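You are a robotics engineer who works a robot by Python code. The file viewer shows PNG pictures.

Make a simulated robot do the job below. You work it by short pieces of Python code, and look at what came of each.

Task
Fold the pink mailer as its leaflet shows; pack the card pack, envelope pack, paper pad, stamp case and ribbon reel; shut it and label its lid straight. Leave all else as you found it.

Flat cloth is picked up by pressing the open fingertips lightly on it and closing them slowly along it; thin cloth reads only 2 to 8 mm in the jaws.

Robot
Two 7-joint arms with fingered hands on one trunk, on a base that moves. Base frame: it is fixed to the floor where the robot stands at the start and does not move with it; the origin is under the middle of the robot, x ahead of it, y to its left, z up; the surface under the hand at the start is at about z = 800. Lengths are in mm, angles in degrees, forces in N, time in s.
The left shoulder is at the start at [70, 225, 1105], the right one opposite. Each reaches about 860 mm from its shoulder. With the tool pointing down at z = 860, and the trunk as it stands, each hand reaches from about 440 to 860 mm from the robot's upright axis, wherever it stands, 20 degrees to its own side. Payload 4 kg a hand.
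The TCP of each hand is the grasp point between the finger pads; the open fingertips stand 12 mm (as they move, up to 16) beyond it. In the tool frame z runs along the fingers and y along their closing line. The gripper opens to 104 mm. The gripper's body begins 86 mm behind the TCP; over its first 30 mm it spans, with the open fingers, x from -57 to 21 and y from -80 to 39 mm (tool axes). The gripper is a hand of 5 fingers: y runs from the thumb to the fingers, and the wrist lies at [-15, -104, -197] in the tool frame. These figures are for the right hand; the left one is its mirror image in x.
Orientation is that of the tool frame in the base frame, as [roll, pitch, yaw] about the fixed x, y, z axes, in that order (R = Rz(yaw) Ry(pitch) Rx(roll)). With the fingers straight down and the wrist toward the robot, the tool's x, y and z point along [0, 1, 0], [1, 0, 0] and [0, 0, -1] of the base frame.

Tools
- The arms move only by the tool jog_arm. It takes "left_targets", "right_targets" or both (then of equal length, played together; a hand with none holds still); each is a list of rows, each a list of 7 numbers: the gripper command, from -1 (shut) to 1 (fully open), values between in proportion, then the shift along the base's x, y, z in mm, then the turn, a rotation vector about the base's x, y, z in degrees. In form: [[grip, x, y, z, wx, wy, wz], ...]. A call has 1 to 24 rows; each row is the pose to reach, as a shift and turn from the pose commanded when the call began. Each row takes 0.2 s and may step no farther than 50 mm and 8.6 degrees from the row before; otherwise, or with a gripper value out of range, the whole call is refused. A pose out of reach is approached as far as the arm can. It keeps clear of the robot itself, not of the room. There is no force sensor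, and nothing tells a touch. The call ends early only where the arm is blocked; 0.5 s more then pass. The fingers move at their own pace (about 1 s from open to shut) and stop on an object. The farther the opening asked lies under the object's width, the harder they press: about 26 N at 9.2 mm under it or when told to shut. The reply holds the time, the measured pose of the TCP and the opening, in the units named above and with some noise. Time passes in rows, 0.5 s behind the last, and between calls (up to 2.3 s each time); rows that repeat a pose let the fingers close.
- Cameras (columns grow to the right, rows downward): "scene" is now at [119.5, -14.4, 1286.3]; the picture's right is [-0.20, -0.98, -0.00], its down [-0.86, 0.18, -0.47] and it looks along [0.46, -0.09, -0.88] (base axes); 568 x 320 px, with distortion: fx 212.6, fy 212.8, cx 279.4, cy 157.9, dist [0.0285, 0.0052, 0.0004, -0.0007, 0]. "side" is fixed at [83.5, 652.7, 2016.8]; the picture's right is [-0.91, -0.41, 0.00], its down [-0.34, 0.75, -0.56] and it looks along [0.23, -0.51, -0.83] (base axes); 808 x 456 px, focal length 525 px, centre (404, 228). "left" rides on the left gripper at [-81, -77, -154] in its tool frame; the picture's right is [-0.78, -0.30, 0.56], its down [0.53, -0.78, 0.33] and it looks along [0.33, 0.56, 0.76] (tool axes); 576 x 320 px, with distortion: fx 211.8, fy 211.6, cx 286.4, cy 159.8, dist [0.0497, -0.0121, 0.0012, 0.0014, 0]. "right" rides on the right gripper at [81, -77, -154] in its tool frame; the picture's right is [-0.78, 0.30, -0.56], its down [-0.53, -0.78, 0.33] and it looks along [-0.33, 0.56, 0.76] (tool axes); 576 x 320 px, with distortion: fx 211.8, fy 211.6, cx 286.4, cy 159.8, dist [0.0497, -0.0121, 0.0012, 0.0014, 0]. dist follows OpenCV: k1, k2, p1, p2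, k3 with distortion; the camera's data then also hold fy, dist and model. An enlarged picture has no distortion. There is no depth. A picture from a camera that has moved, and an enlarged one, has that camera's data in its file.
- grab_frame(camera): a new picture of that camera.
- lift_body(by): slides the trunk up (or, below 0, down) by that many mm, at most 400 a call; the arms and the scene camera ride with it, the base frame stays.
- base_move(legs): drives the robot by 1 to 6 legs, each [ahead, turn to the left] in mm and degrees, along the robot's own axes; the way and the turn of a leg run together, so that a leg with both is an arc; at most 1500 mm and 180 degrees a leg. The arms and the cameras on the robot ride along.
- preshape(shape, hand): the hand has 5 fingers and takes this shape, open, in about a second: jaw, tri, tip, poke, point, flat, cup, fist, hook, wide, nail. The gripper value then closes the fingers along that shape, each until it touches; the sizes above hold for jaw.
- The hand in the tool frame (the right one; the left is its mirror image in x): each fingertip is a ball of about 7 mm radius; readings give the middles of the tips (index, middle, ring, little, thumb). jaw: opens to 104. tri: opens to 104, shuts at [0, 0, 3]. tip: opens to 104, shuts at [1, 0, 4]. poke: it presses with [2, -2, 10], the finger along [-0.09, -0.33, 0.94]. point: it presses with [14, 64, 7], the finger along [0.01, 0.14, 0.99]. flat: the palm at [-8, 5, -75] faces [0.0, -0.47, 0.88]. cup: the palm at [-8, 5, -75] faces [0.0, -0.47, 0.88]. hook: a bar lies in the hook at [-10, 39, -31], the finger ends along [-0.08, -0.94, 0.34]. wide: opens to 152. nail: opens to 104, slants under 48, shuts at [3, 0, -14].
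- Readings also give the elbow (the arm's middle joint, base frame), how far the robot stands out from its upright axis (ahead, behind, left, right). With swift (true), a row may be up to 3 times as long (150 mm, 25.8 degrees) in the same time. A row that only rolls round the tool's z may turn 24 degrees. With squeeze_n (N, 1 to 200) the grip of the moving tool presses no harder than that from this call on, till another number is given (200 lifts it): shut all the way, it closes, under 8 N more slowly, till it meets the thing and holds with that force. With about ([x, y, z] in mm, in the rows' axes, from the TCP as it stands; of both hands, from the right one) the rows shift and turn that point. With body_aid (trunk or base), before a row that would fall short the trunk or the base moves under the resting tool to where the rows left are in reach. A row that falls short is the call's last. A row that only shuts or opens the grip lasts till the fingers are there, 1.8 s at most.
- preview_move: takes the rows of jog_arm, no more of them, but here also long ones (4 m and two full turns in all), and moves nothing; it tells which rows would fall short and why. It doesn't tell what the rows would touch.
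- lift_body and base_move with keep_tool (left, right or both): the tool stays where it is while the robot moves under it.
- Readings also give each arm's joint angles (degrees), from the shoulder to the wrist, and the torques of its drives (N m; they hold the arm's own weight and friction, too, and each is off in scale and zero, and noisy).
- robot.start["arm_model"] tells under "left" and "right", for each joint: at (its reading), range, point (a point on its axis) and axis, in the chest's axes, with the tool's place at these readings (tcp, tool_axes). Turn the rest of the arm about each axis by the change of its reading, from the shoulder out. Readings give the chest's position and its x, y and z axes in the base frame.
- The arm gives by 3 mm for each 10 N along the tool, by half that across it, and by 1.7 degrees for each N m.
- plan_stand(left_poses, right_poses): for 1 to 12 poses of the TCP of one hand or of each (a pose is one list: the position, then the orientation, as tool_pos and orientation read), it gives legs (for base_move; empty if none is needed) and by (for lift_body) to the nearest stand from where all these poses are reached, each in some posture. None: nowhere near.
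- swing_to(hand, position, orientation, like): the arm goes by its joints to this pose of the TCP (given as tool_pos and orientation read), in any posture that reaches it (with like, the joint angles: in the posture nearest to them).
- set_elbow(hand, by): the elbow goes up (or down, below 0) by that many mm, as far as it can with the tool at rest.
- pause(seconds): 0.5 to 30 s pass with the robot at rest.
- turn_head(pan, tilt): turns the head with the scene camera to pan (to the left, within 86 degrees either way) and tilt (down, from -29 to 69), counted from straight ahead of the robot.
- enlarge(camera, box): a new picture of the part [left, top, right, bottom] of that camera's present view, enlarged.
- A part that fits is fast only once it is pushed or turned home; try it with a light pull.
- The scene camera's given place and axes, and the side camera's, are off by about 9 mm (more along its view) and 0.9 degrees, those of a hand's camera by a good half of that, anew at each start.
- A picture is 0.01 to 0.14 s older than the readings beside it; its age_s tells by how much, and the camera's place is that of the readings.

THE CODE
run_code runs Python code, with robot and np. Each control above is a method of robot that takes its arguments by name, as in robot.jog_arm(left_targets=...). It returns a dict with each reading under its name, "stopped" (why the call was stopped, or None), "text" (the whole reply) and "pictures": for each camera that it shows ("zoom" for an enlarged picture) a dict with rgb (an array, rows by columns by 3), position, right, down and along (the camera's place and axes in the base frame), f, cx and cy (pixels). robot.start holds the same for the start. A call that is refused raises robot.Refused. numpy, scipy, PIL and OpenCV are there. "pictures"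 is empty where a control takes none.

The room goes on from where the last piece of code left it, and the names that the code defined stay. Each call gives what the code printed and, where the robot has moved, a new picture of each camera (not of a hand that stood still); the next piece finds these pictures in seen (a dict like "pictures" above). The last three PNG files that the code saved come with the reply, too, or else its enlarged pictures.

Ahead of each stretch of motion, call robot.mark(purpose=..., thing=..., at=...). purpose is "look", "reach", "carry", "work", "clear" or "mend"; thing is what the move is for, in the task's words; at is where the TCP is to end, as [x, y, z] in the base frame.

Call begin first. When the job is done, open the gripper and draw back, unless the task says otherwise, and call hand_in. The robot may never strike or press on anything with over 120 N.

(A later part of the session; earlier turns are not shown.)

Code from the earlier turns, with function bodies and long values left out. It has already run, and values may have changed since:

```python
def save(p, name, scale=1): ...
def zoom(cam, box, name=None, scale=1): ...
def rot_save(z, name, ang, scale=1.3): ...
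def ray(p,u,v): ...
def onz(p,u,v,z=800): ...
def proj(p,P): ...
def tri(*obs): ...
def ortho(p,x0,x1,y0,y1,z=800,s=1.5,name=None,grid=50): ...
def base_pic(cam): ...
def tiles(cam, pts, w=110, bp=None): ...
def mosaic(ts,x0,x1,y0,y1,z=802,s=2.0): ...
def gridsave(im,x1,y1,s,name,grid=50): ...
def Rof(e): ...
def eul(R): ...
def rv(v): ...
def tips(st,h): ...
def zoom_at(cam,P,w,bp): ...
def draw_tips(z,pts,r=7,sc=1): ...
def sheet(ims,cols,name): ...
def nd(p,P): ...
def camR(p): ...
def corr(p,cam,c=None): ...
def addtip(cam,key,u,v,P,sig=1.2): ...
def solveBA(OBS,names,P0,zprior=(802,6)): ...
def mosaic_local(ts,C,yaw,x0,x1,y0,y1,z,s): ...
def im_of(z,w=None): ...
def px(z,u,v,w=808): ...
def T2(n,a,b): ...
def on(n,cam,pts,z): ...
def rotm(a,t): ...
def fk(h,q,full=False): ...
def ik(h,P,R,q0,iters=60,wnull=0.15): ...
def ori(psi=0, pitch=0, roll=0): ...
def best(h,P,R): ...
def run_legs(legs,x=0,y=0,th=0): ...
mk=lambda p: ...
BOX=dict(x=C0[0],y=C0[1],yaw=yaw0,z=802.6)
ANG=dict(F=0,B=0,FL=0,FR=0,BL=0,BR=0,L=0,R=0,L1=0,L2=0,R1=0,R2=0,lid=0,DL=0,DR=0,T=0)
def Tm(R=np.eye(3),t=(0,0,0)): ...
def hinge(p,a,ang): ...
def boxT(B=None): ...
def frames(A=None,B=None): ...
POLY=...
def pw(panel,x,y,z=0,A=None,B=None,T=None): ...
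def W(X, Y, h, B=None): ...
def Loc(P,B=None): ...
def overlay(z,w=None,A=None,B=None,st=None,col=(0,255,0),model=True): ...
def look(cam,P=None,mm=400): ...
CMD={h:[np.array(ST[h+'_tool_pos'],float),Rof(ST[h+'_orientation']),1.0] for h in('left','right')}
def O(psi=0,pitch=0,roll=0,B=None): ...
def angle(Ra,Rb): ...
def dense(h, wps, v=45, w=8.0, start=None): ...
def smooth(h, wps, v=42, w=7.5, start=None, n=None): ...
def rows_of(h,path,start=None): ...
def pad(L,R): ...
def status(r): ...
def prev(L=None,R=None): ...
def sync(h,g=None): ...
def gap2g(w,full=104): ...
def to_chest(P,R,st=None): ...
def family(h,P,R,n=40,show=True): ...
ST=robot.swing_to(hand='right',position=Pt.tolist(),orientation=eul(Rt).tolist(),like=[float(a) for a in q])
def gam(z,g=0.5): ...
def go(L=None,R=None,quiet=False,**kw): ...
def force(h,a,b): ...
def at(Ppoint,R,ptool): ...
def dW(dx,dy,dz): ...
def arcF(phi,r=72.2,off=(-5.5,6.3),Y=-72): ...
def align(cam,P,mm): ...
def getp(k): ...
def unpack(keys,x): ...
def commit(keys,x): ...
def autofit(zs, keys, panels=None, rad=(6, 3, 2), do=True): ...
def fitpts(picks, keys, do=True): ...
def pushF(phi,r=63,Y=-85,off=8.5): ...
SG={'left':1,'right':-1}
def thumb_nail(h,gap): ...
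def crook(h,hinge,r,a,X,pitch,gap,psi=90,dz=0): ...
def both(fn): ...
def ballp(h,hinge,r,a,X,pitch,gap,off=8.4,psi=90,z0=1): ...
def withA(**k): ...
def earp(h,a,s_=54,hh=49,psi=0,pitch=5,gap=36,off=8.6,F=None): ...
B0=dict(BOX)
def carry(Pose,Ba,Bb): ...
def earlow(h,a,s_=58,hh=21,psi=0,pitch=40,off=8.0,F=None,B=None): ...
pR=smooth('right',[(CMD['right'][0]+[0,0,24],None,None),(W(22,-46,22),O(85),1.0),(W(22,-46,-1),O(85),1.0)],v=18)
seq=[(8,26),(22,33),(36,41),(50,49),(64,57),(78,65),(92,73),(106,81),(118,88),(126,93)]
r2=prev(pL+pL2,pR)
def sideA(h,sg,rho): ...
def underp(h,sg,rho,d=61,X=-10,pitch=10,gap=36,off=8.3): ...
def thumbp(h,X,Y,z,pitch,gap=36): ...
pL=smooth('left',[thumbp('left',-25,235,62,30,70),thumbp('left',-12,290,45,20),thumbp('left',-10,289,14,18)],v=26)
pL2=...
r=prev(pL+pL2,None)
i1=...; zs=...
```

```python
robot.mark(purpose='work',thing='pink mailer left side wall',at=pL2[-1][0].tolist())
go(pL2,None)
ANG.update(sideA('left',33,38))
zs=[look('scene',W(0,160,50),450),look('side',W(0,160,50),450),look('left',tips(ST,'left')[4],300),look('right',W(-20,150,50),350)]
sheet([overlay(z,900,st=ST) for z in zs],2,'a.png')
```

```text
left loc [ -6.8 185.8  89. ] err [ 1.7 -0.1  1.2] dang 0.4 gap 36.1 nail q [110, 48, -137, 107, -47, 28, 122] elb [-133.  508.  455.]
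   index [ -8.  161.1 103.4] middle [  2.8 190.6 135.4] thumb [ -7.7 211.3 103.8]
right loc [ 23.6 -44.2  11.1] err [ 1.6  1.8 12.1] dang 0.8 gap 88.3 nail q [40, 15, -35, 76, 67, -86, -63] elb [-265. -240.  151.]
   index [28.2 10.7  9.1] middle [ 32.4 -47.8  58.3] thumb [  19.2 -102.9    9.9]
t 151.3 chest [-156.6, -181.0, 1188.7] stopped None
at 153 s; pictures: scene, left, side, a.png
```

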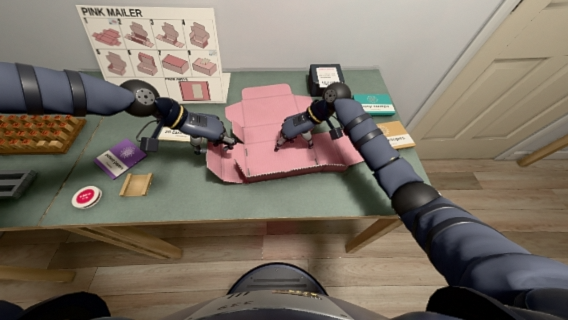

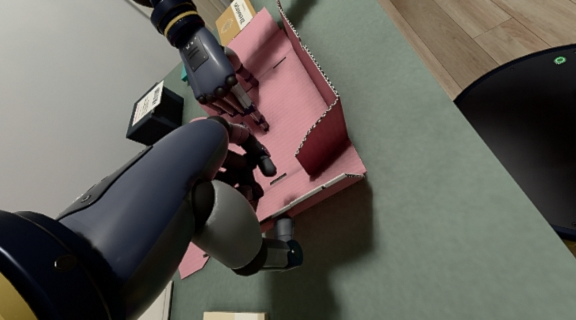

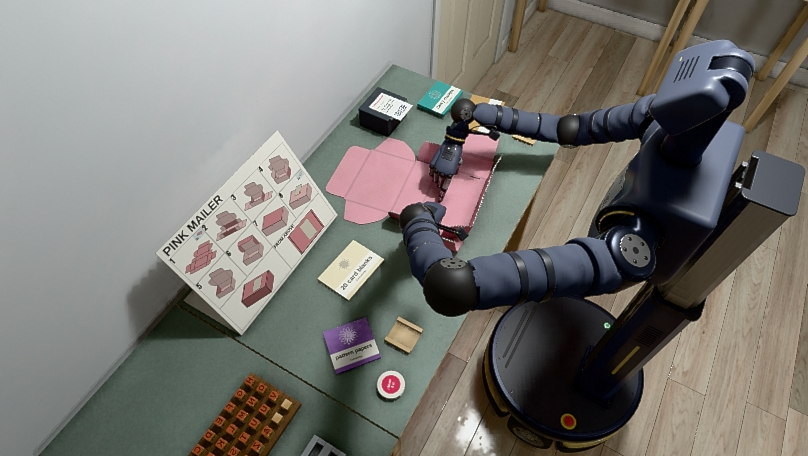

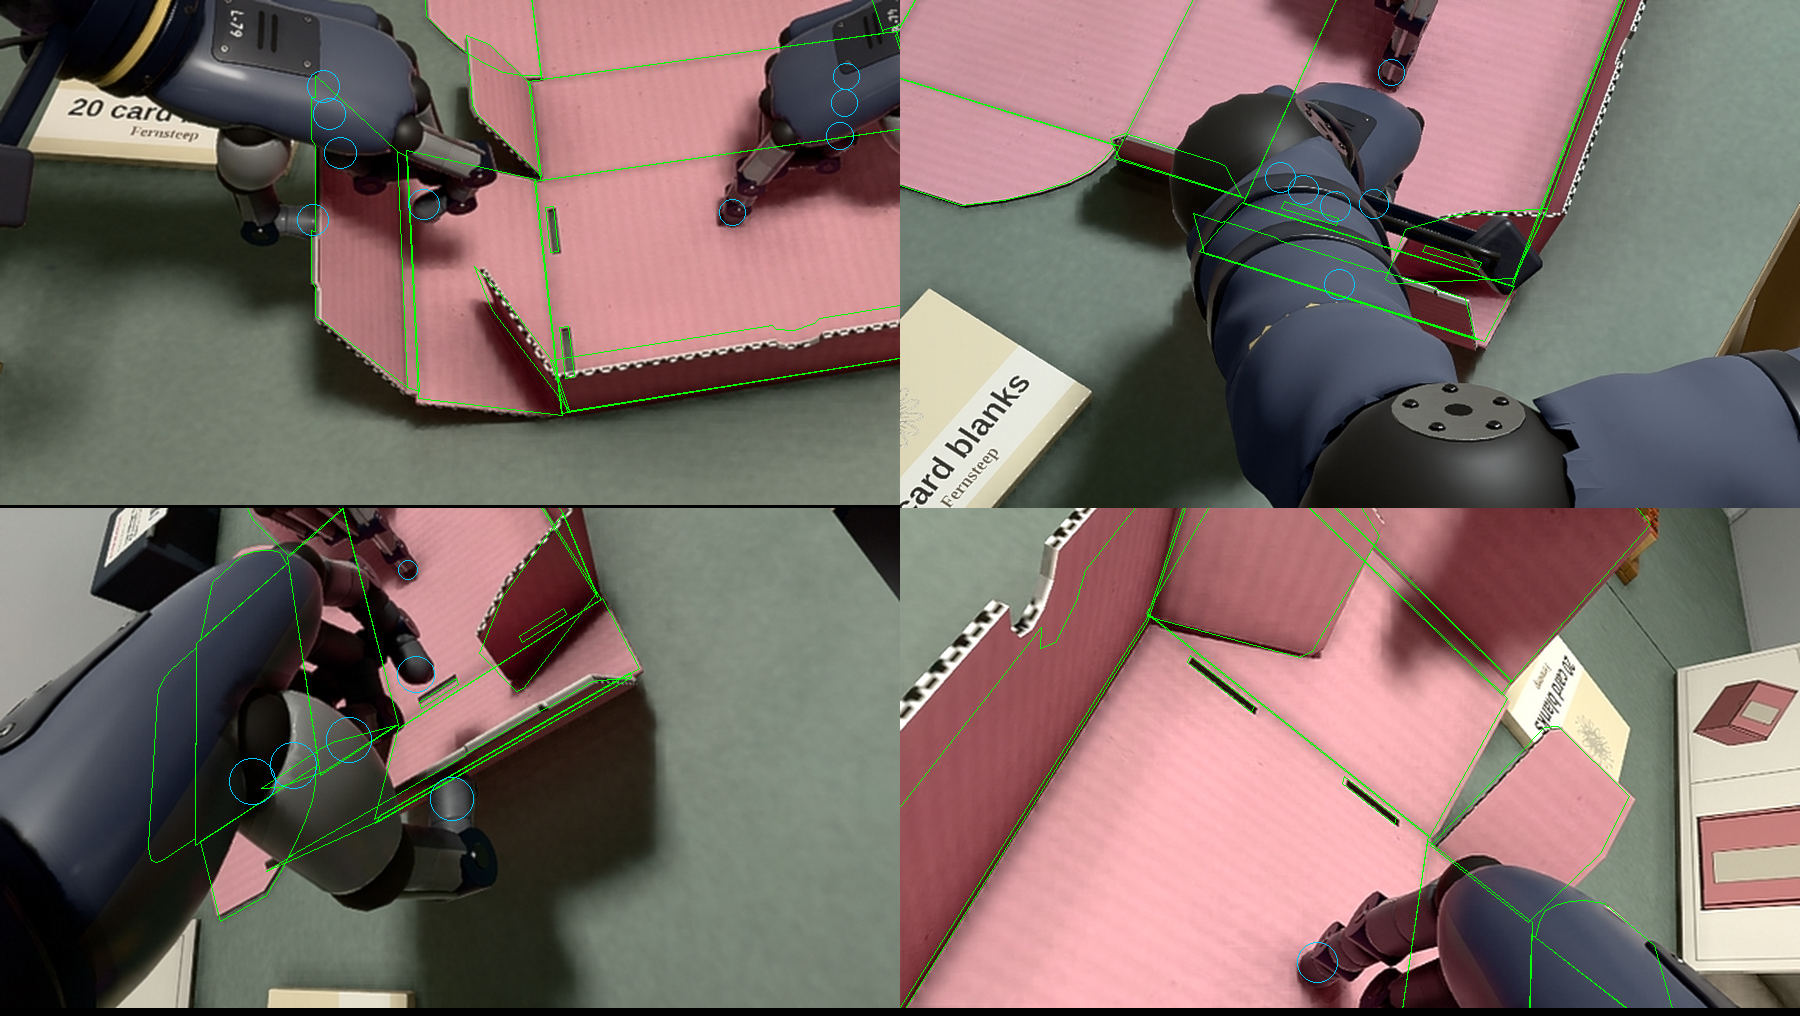

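```python
PIN={'left':np.array([-2.0,0,-14.5]),'right':np.array([2.0,0,-14.5])}
def pinchp(h,sg,rho,d=58,X=-8,pitch=None,g=-1):
    n='L2' if h=='left' else 'R2'; pitch=min(sg+rho-90,28) if pitch is None else pitch; R=O(-SG[h]*90,pitch)
    return (at(pw(n,X,SG[h]*(198.5+d),-1,A=sideA(h,sg,rho)),R,PIN[h]),R,g)
p0=pinchp('left',35,50,pitch=-3); print(Loc(p0[0]),Loc(CMD['left'][0]))
pA=dense('left',[(p0[0],p0[1],gap2g(14),2),(p0[0],p0[1],-1)])
pB=dense('left',[pinchp('left',sg,rho) for sg,rho in ((44,44),(54,39),(64,36),(74,35),(84,35),(93,35))],start=pA[-1])
r=prev(pA+pB,None)
if not any('short' in k for k in r):
    go(pA,None,squeeze_n=14); A7=ST
    i1=[overlay(look('left',tips(ST,'left')[4],200),900,st=ST,A=sideA('left',35,50))]
    if ST['left_finger_gap']<6:
        go(pB,None); print(force('left',A7,ST))
        ANG.update(sideA('left',92,35)); ANG['FL']=92; ANG['F']=76
        zs=[look('scene',W(0,60,50),500),look('left',tips(ST,'left')[4],300),look('right',W(-20,100,50),350)]
        sheet(i1+[overlay(z,900,st=ST) for z in zs],2,'a.png')
```

```text
[ -6.   187.2   93.65] [ -8.5  185.87  87.8 ]
every row is in reach
left fingertips at the last pose, as now bent (base frame): [[337.0, -202.0, 941.0], [344.0, -160.0, 956.0], [360.0, -153.0, 962.0], [370.0, -148.0, 968.0], [334.0, -157.0, 918.0]]
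left loc [ -5.  186.7  96. ] err [ 1.  -0.5  2.3] dang 0.3 gap 3.7 nail q [112, 46, -137, 107, -51, 30, 128] elb [-128.  503.  461.]
   index [ -8.4 178.8 109.8] middle [  4.2 185.9 155.1] thumb [ -7.9 193.2 113.5]
right loc [ 23.4 -44.2  11.1] err [ 1.4  1.8 12.1] dang 0.8 gap 88.3 nail q [40, 15, -34, 77, 67, -86, -63] elb [-265. -243.  148.]
   index [28.  10.7  9.1] middle [ 32.2 -47.8  58.3] thumb [  19.  -102.8    9.9]
t 157.4 chest [-157.1, -179.0, 1184.7] stopped None
left loc [ -6.6  67.7 116.8] err [-0.6  0.4  1. ] dang 0.3 gap 5.3 nail q [79, 50, -101, 103, -35, 24, 104] elb [-129.  510.  340.]
   index [ -9.8  62.5 132. ] middle [  2.3  97.3 168.1] thumb [ -7.8  81.5 132. ]
right loc [ 23.4 -44.2  11.1] err [ 1.4  1.8 12.1] dang 0.9 gap 88.3 nail q [40, 15, -35, 76, 67, -86, -64] elb [-262. -240.  152.]
   index [27.9  9.4  8.2] middle [ 32.1 -47.8  58.3] thumb [  19.1 -102.8    9.9]
t 160.0 chest [-157.1, -179.6, 1189.0] stopped None
(array([ 0.25, -3.78, -3.99]), array([-0.59,  2.99,  1.61,  0.88,  0.16, -0.19, -0.12]))
at 161 s; pictures: scene, left, side, a.png
```

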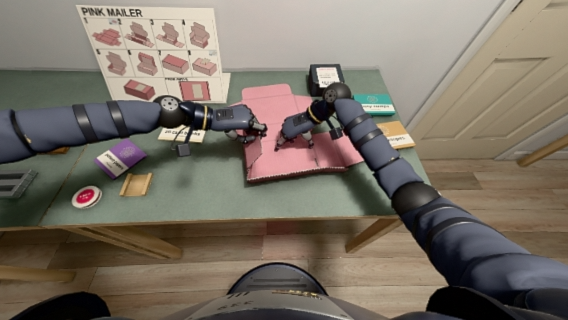

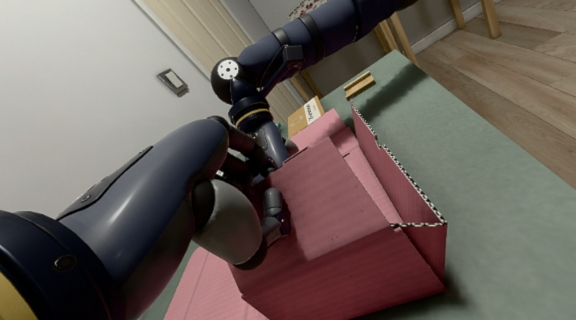

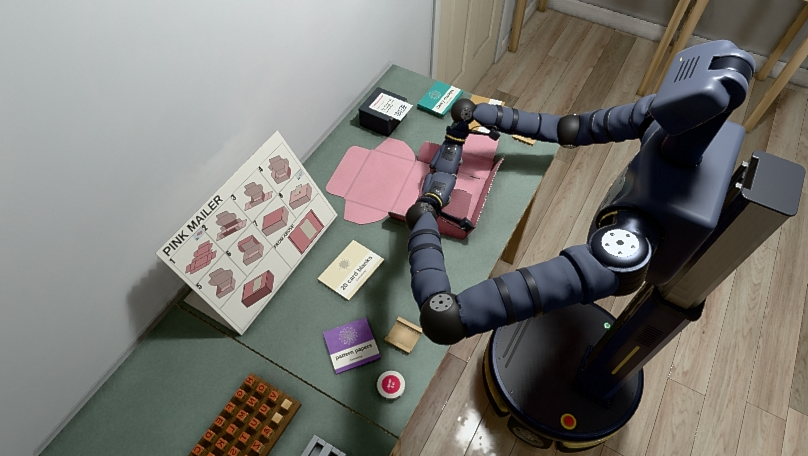

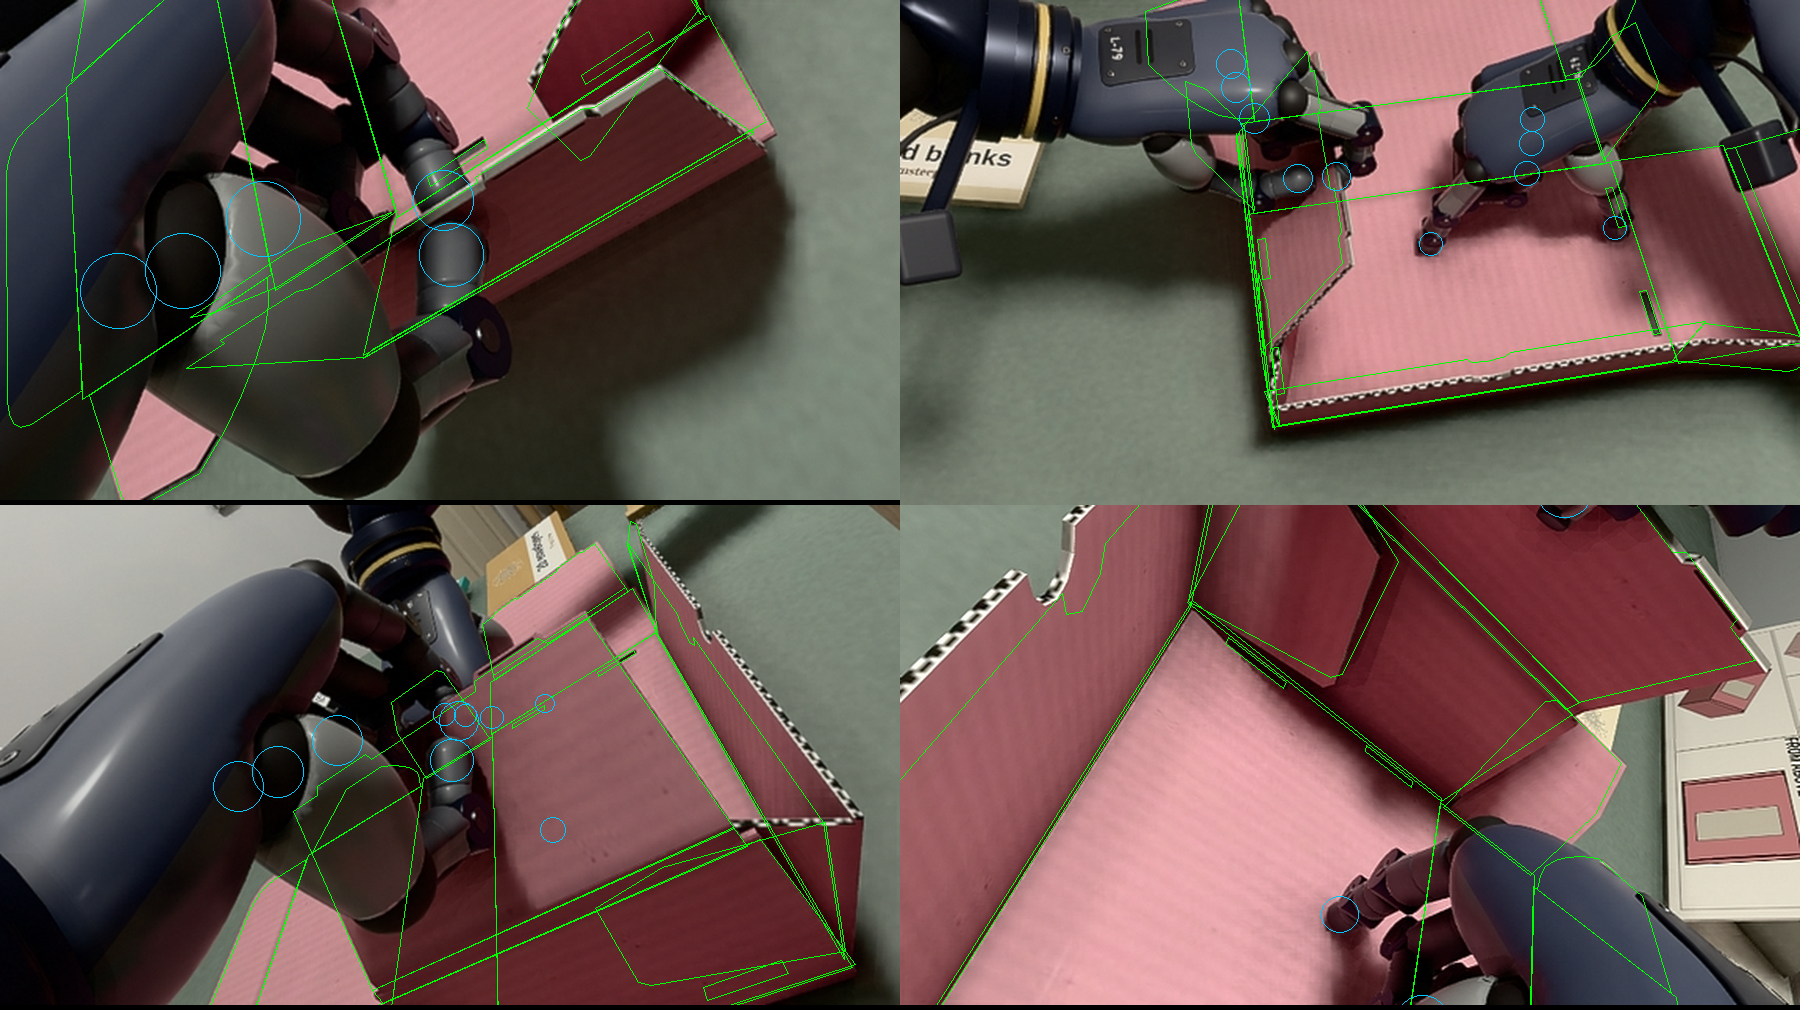

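```python
pC=dense('left',[pinchp('left',sg,rho) for sg,rho in ((82,34),(70,32),(59,30),(50,28))])
go(pC,None,quiet=True)
robot.mark(purpose='clear',thing='pink mailer left side wall',at=(CMD['left'][0]+dW(0,5,40)).tolist())
P,R,_=CMD['left']
go([(P,R,gap2g(30))]+dense('left',[(P+dW(0,6,22),R,gap2g(40)),(P+dW(0,8,42),O(-90,0),gap2g(50))],start=(P,R,gap2g(30))),None,squeeze_n=200)
ANG.update(sideA('left',46,24)); ANG['FL']=65; ANG['F']=72
zs=[look('scene',W(0,0,30),700),look('side',W(-30,-60,30),500),look('left',W(-30,130,50),350),look('right',W(-20,100,50),350)]
sheet([overlay(z,900,st=ST) for z in zs],2,'a.png')
```

```text
left loc [ -4.8 190.8 149.9] err [1.2 0.  0.3] dang 0.3 gap 50.1 nail q [111, 55, -124, 110, -57, 40, 134] elb [-153.  536.  446.]
   index [ -6.2 158.8 163.4] middle [  4.7 195.2 197. ] thumb [ -5.4 223.8 163. ]
right loc [ 24.8 -42.1  11.3] err [ 2.8  3.9 12.3] dang 1.1 gap 88.4 nail q [40, 15, -35, 76, 67, -86, -64] elb [-262. -241.  151.]
   index [29.  11.6  8.5] middle [ 33.4 -45.7  58.5] thumb [  19.7 -101.4   10.2]
t 167.7 chest [-156.7, -179.3, 1187.3] stopped None
at 170 s; pictures: scene, left, side, a.png
```

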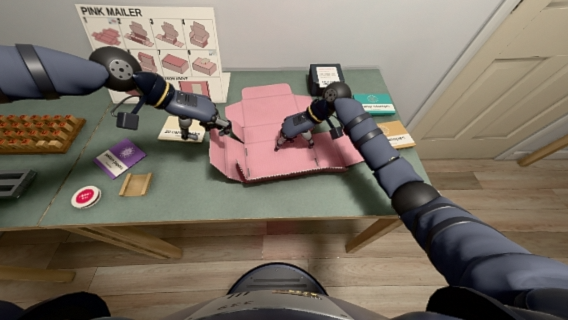

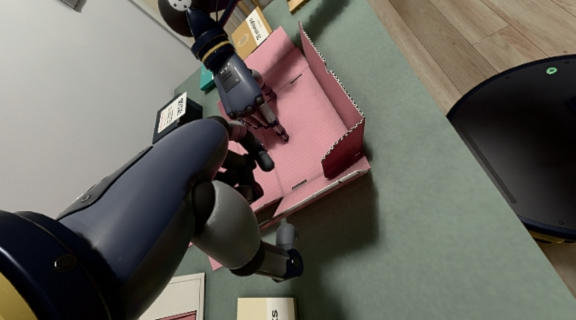

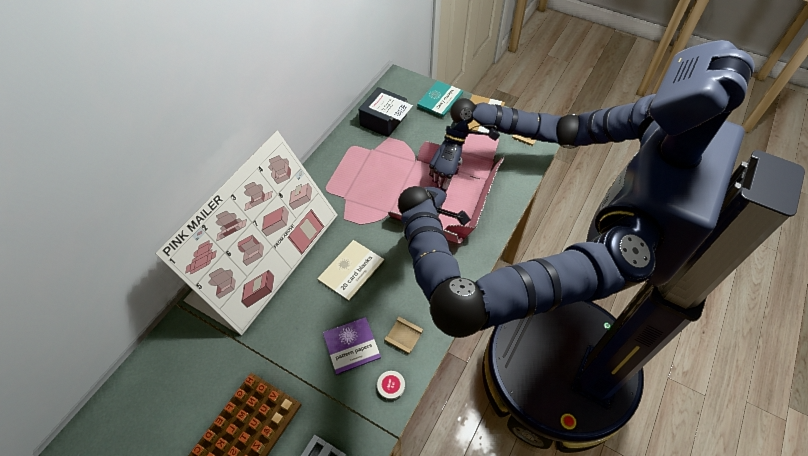

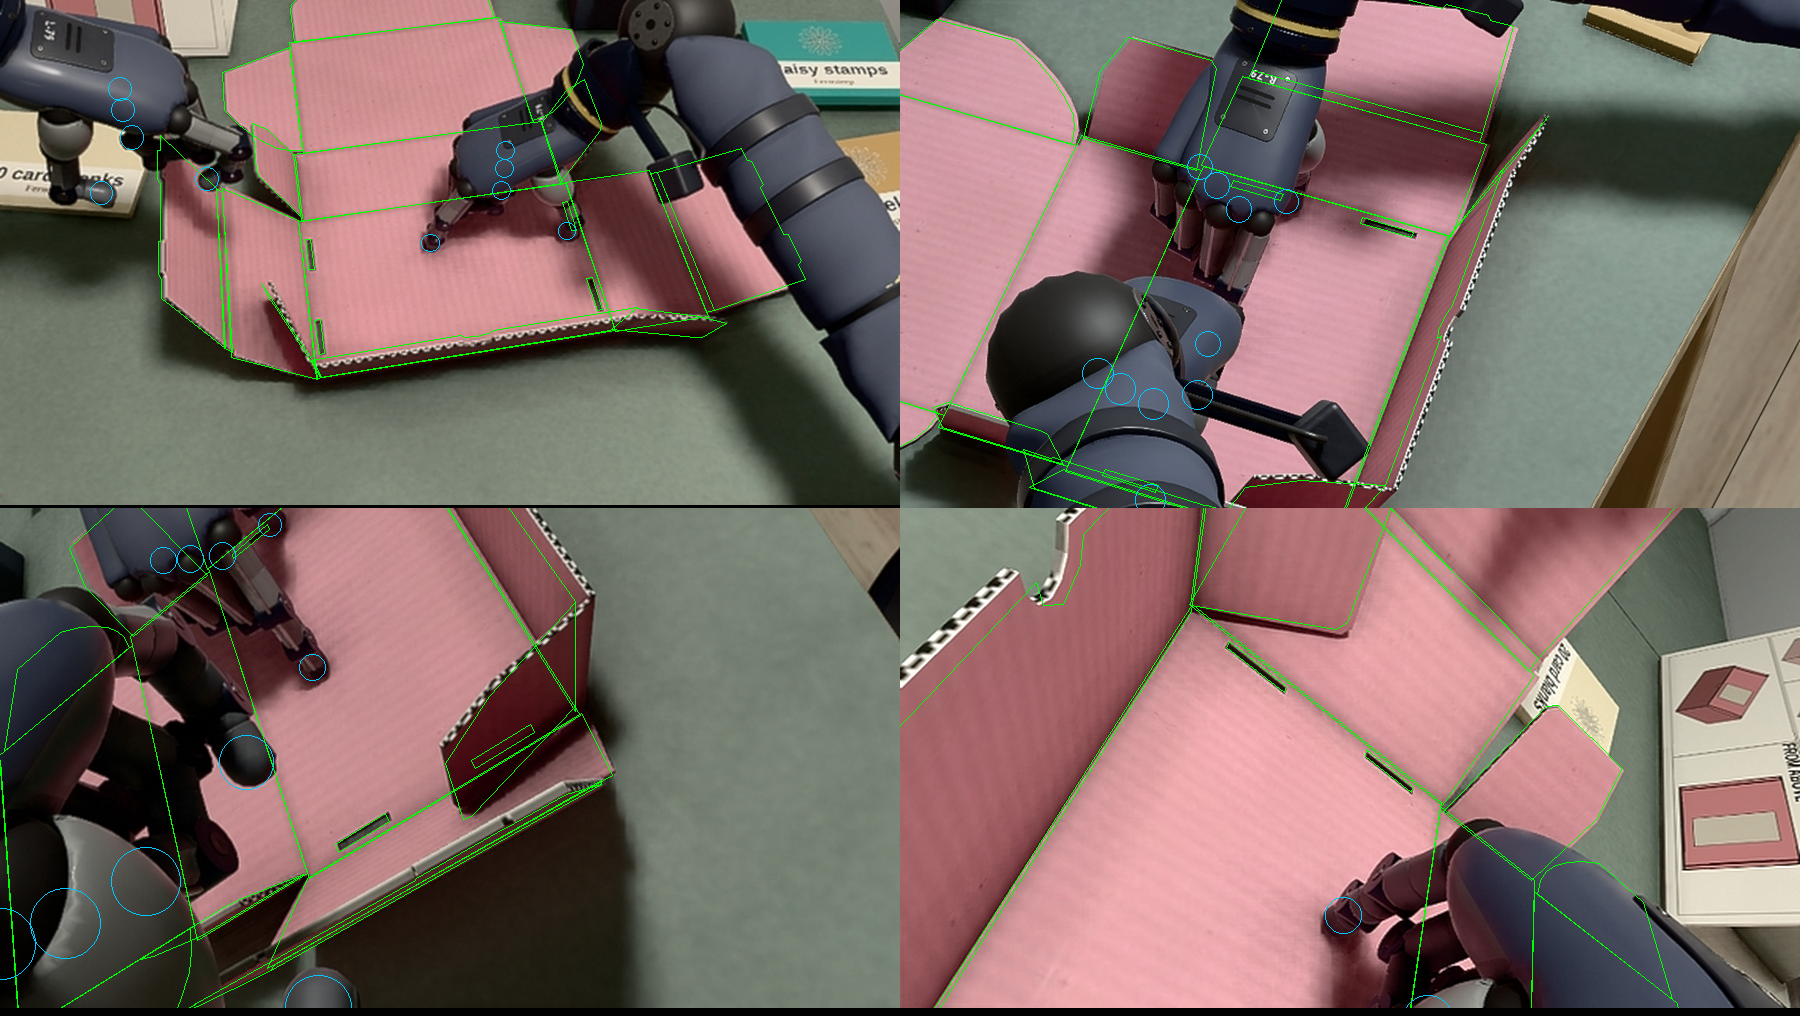

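```python
ANG['F']=69; ANG['FR']=-9
pR=smooth('right',[(W(25,-50,60),O(80),None),(W(55,-85,120),O(25,-8),None),(W(75,-105,135),O(-20,-15),1.0)])
pL=smooth('left',[(W(-10,130,160),O(-82,0),0.6),(W(-15,50,125),O(-75,0),1.0)],n=len(pR))
r=prev(pL,pR)
if not any('short' in k for k in r):
    robot.mark(purpose='reach',thing='pink mailer back wall',at=pR[-1][0].tolist())
    go(pL,pR,quiet=True)
    robot.preshape(shape='wide',hand='right'); ST=robot.preshape(shape='wide',hand='left'); status(ST)
    print(ST['right_fingertips'],ST['left_fingertips'])
    zs=[look('scene',W(0,0,30),700),look('side',W(30,-30,30),600)]
    autofit(zs,['x','y','yaw'],panels=['R','R2','DL','DR','T'],rad=(4,2))
    zs+=[look('left',ST['right_tool_pos'],350),look('right',ST['right_tool_pos'],350)]
    sheet([overlay(z,900,st=ST) for z in zs],2,'a.png')
```

```text
every row is in reach
left fingertips at the last pose, as now bent (base frame): [[338.0, -235.0, 939.0], [336.0, -198.0, 973.0], [350.0, -190.0, 981.0], [360.0, -185.0, 988.0], [318.0, -173.0, 939.0]]
right fingertips at the last pose, as now bent (base frame): [[478.0, -368.0, 919.0], [435.0, -365.0, 982.0], [429.0, -379.0, 991.0], [426.0, -390.0, 998.0], [374.0, -336.0, 951.0]]
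left loc [-15.4  49.9 127.1] err [-0.4 -0.1  2.1] dang 0.3 gap 150.5 wide q [123, 18, -146, 110, -59, 5, 174] elb [-102.  356.  546.]
   index [ -0.7 -31.6 141.2] middle [ 15.6 -21.6 137.4] thumb [-36.5 130.4 141.9]
right loc [  74.6 -105.4  134.7] err [-0.4 -0.4 -0.3] dang 0.3 gap 151.8 wide q [52, 12, -36, 88, 24, -107, 44] elb [-214. -232.  197.]
   index [ 155.5 -128.5  127.7] middle [ 149.9 -144.   126.1] thumb [  2.6 -79.3 170.6]
t 177.9 chest [-153.5, -180.0, 1187.4] stopped None
[[5.6, 82.9, -14.8], [-10.9, 83.3, -13.3], [-27.0, 84.5, -16.3], [-45.9, 78.0, -38.0], [0.3, -83.3, -15.0]] [[-6.8, 82.5, -14.1], [11.5, 77.0, -10.4], [27.7, 75.4, -11.8], [46.6, 68.9, -28.0], [0.3, -83.3, -14.8]]
n [42, 75] med 0.43
{'x': 347.1, 'y': -255.6, 'yaw': 3.5}
at 178 s; pictures: scene, right, left, side, a.png
```

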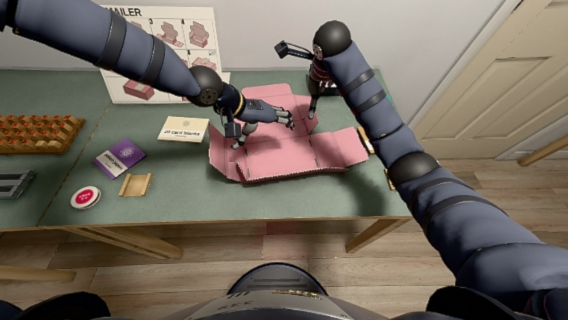

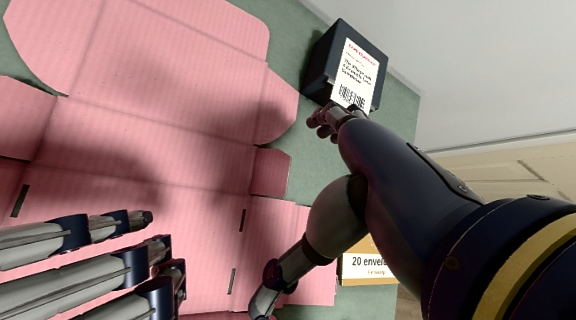

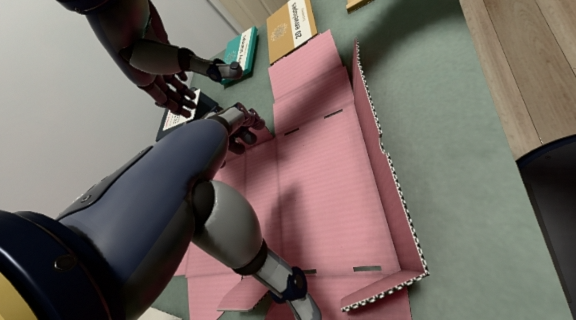

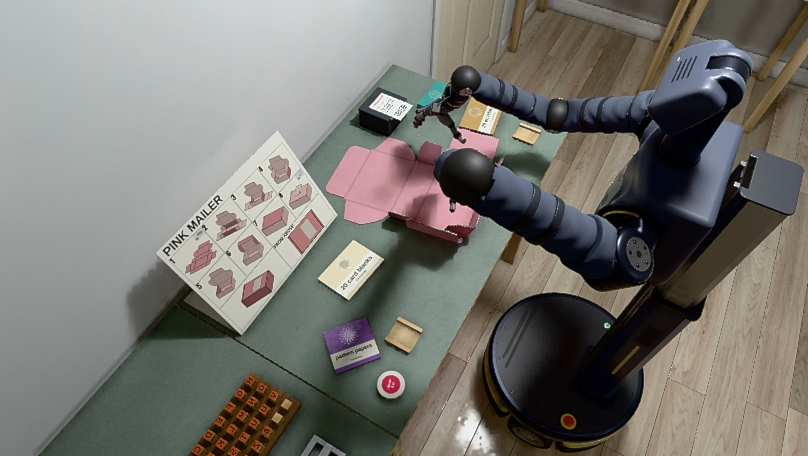

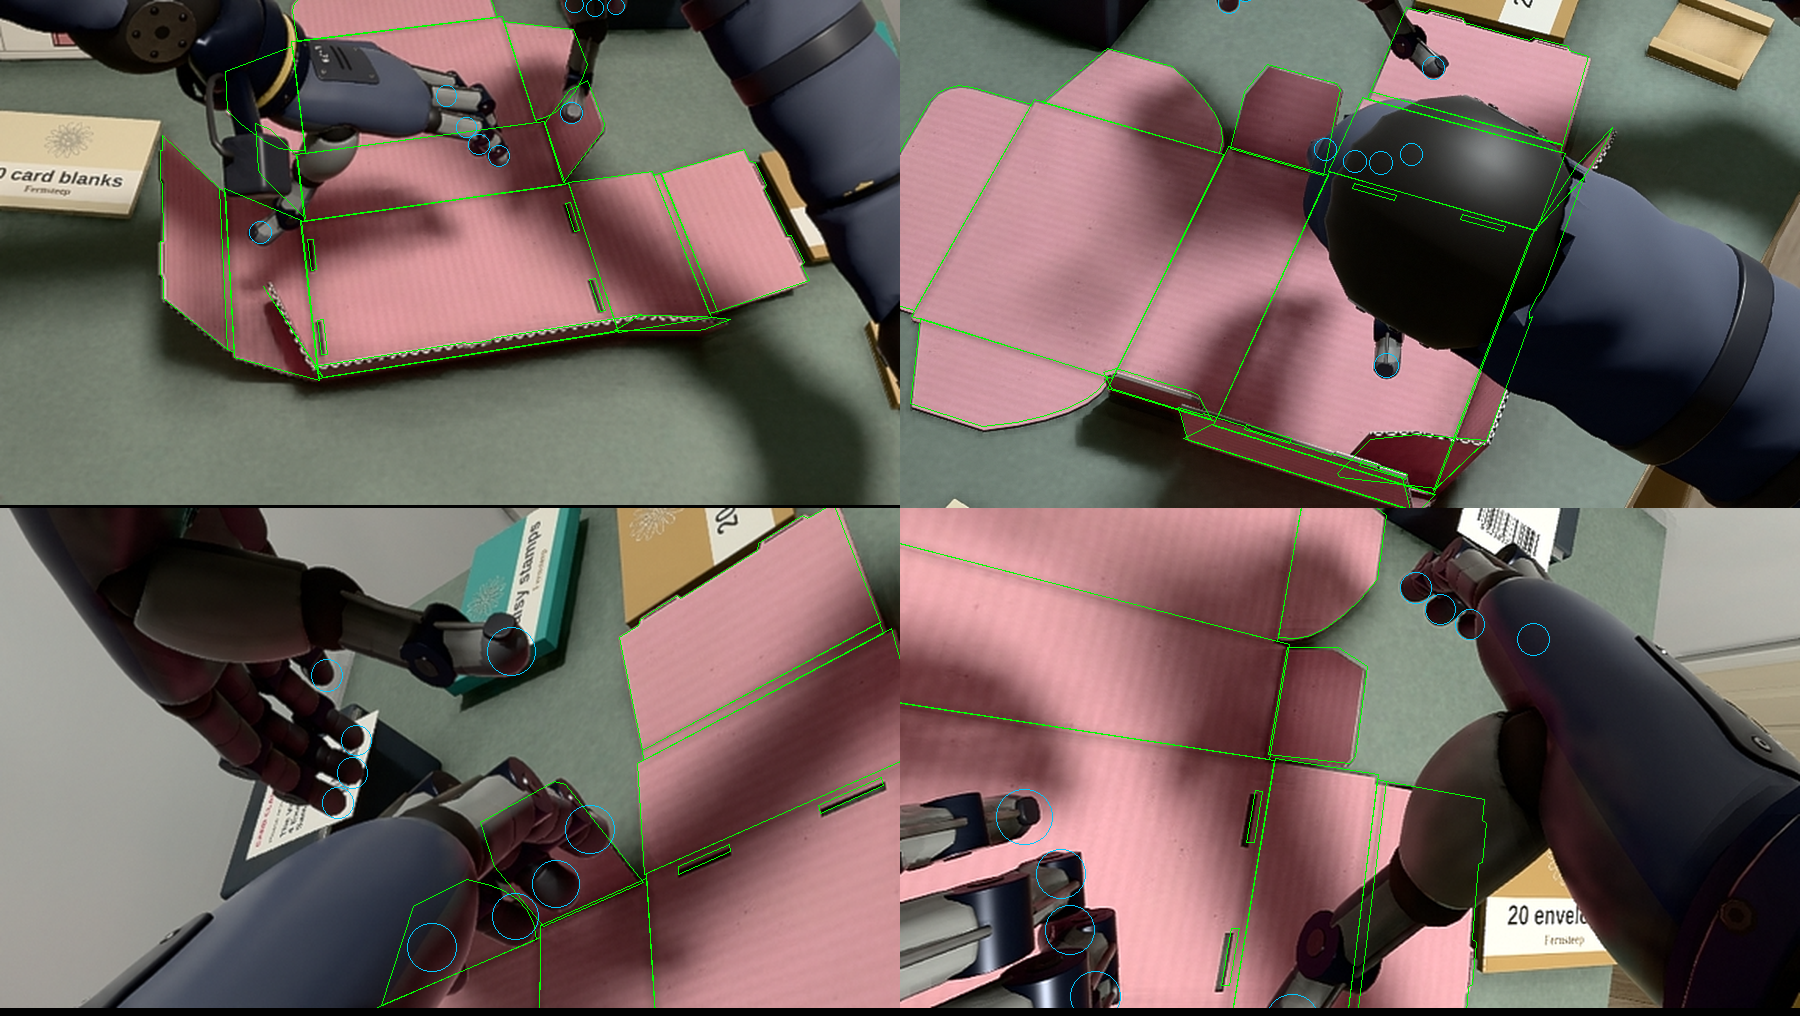

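```python
import inspect
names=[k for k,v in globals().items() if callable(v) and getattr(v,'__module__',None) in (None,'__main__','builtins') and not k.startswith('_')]
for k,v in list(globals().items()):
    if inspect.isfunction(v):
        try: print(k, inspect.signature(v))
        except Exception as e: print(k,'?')
print(BOX,ANG)
print({k:np.round(np.array(v),1).tolist() for k,v in POLY.items()})
print(CMD)
print(ST.keys())
```

```text
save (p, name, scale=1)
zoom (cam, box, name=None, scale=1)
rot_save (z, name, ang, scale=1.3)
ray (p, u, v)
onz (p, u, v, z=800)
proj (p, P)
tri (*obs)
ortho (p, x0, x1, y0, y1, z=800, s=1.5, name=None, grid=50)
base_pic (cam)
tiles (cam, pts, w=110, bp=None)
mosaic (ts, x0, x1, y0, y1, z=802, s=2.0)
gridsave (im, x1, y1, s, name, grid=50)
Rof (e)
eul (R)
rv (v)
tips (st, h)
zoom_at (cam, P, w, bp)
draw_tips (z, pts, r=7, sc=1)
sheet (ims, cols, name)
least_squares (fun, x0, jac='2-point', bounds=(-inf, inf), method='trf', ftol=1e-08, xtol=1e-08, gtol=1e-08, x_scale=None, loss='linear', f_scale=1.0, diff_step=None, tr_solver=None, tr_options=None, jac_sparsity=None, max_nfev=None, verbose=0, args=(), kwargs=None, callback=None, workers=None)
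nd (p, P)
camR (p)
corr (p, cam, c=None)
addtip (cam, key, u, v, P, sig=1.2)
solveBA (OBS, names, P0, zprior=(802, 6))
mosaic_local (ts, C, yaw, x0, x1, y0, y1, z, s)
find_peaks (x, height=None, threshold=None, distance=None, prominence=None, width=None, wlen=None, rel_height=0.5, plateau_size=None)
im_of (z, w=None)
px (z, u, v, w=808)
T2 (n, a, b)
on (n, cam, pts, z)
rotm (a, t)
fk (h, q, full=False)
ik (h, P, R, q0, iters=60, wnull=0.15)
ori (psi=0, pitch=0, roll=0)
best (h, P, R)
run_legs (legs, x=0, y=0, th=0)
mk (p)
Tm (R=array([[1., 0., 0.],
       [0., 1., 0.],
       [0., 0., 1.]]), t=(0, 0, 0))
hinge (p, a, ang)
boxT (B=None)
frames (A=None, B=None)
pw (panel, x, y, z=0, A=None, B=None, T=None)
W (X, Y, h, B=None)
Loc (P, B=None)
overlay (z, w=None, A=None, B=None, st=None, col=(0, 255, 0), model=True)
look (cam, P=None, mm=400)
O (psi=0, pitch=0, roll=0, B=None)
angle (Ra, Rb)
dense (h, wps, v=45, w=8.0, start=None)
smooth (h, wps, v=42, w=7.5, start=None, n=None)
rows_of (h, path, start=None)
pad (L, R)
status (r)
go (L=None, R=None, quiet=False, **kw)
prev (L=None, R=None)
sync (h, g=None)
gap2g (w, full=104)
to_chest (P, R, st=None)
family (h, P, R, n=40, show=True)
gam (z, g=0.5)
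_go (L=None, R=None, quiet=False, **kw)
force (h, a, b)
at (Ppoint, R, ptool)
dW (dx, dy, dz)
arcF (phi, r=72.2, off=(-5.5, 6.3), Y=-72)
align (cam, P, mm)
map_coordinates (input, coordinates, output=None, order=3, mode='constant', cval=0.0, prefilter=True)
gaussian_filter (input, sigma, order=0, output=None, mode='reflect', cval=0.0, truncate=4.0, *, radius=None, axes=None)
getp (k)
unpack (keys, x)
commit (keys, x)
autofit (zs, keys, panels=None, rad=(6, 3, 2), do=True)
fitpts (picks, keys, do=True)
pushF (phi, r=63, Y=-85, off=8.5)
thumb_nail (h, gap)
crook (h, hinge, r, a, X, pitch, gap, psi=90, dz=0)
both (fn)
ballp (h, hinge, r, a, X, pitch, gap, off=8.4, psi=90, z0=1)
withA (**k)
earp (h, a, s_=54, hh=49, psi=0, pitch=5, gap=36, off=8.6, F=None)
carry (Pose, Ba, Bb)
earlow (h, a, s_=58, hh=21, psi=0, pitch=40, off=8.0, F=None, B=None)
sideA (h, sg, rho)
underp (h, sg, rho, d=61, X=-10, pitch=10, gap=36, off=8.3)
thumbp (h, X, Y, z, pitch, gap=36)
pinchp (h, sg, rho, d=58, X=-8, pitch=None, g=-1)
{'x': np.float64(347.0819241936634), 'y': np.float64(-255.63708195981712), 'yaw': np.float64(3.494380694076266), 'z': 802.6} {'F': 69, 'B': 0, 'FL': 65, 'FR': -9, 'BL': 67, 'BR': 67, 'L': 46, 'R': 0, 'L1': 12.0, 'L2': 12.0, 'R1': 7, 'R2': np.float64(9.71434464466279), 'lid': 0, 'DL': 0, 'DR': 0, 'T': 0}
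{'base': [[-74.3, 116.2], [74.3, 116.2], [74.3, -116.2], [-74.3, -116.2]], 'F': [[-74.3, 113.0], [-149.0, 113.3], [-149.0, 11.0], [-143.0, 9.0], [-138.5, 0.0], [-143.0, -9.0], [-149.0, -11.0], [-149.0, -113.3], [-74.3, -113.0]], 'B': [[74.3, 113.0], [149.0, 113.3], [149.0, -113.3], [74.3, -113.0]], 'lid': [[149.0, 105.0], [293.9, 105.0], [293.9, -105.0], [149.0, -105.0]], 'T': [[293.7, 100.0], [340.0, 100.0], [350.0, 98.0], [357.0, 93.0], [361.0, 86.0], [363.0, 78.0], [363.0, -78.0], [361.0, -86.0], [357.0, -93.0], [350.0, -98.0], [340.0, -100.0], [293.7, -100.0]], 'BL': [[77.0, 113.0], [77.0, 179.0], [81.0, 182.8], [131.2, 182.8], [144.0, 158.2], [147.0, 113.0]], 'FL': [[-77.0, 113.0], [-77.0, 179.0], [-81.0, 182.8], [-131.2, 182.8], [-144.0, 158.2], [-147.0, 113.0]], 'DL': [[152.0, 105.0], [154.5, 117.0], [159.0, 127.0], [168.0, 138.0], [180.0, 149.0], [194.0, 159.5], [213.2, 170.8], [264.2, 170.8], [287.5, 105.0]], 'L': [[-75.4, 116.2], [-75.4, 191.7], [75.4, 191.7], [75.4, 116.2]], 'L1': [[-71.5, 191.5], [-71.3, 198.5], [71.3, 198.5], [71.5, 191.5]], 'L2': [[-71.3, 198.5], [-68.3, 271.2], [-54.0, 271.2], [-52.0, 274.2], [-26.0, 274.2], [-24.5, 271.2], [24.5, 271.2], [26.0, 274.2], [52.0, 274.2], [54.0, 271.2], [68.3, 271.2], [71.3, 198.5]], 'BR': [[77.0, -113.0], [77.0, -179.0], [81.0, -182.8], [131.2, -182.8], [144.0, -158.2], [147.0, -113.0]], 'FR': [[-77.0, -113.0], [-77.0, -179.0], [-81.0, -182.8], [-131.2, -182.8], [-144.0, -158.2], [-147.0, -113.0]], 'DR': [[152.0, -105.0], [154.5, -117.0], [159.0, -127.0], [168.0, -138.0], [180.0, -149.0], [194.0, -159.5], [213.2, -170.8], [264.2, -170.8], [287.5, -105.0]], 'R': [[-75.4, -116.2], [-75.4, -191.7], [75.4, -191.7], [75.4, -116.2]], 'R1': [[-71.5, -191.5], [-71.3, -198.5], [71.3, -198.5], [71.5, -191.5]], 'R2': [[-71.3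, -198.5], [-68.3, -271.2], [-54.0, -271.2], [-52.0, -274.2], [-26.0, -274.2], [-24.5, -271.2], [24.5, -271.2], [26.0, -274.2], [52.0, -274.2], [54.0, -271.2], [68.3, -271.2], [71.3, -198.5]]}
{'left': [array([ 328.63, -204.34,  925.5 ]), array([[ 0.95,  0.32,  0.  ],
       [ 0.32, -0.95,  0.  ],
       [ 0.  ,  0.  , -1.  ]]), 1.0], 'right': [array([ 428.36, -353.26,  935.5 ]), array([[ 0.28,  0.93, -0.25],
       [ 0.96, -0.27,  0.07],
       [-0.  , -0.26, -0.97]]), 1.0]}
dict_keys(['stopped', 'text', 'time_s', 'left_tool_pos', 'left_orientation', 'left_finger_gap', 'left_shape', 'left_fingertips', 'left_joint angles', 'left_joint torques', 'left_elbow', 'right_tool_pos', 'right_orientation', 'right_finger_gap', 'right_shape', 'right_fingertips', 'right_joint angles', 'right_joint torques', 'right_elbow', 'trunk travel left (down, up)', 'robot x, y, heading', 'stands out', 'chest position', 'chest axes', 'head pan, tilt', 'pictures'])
at 178 s; pictures: none, as the robot has not moved
```

```python
z1=look('scene',W(60,0,20),700); z2=look('side',W(60,0,20),750)
a=overlay(z1,808,st=ST); b=overlay(z2,808,st=ST)
print(type(a))
sheet([im_of(z1,808),im_of(z2,808),a,b],2,'s1.png')
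print(ST['text'])
```

```text
<class 'PIL.Image.Image'>
time_s: 177.9
left_tool_pos: [328.2, -204.5, 927.6]
left_orientation: [180.0, 0.3, 18.6]
left_finger_gap: 150.5
left_shape: wide
left_fingertips: [[-6.8, 82.5, -14.1], [11.5, 77.0, -10.4], [27.7, 75.4, -11.8], [46.6, 68.9, -28.0], [0.3, -83.3, -14.8]]
left_joint angles: [123.2, 17.8, -145.9, 110.1, -58.7, 5.0, 173.6]
left_joint torques: [14.77, -0.04, 4.42, -2.86, 0.01, -0.77, 0.09]
left_elbow: [222.1, 95.4, 1346.6]
right_tool_pos: [428.0, -353.7, 935.2]
right_orientation: [-165.1, -0.1, 73.9]
right_finger_gap: 151.8
right_shape: wide
right_fingertips: [[5.6, 82.9, -14.8], [-10.9, 83.3, -13.3], [-27.0, 84.5, -16.3], [-45.9, 78.0, -38.0], [0.3, -83.3, -15.0]]
right_joint angles: [51.8, 12.4, -35.7, 87.6, 24.2, -107.3, 43.9]
right_joint torques: [17.66, -0.57, 4.03, 4.68, -0.3, 0.39, -0.03]
right_elbow: [147.8, -498.5, 997.9]
trunk travel left (down, up): [-682.0, 258.0]
robot x, y, heading: [-156.4, -181.3, -6.2]
stands out: [698.0, 270.0, 387.0, 359.0]
chest position: [-153.5, -180.0, 1187.4]
chest axes: [[0.9942, -0.1073, -0.0002], [0.1073, 0.9942, 0.0], [0.0002, -0.0001, 1.0]]
head pan, tilt: [-0.1, 57.0]
at 178 s; pictures: s1.png
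```

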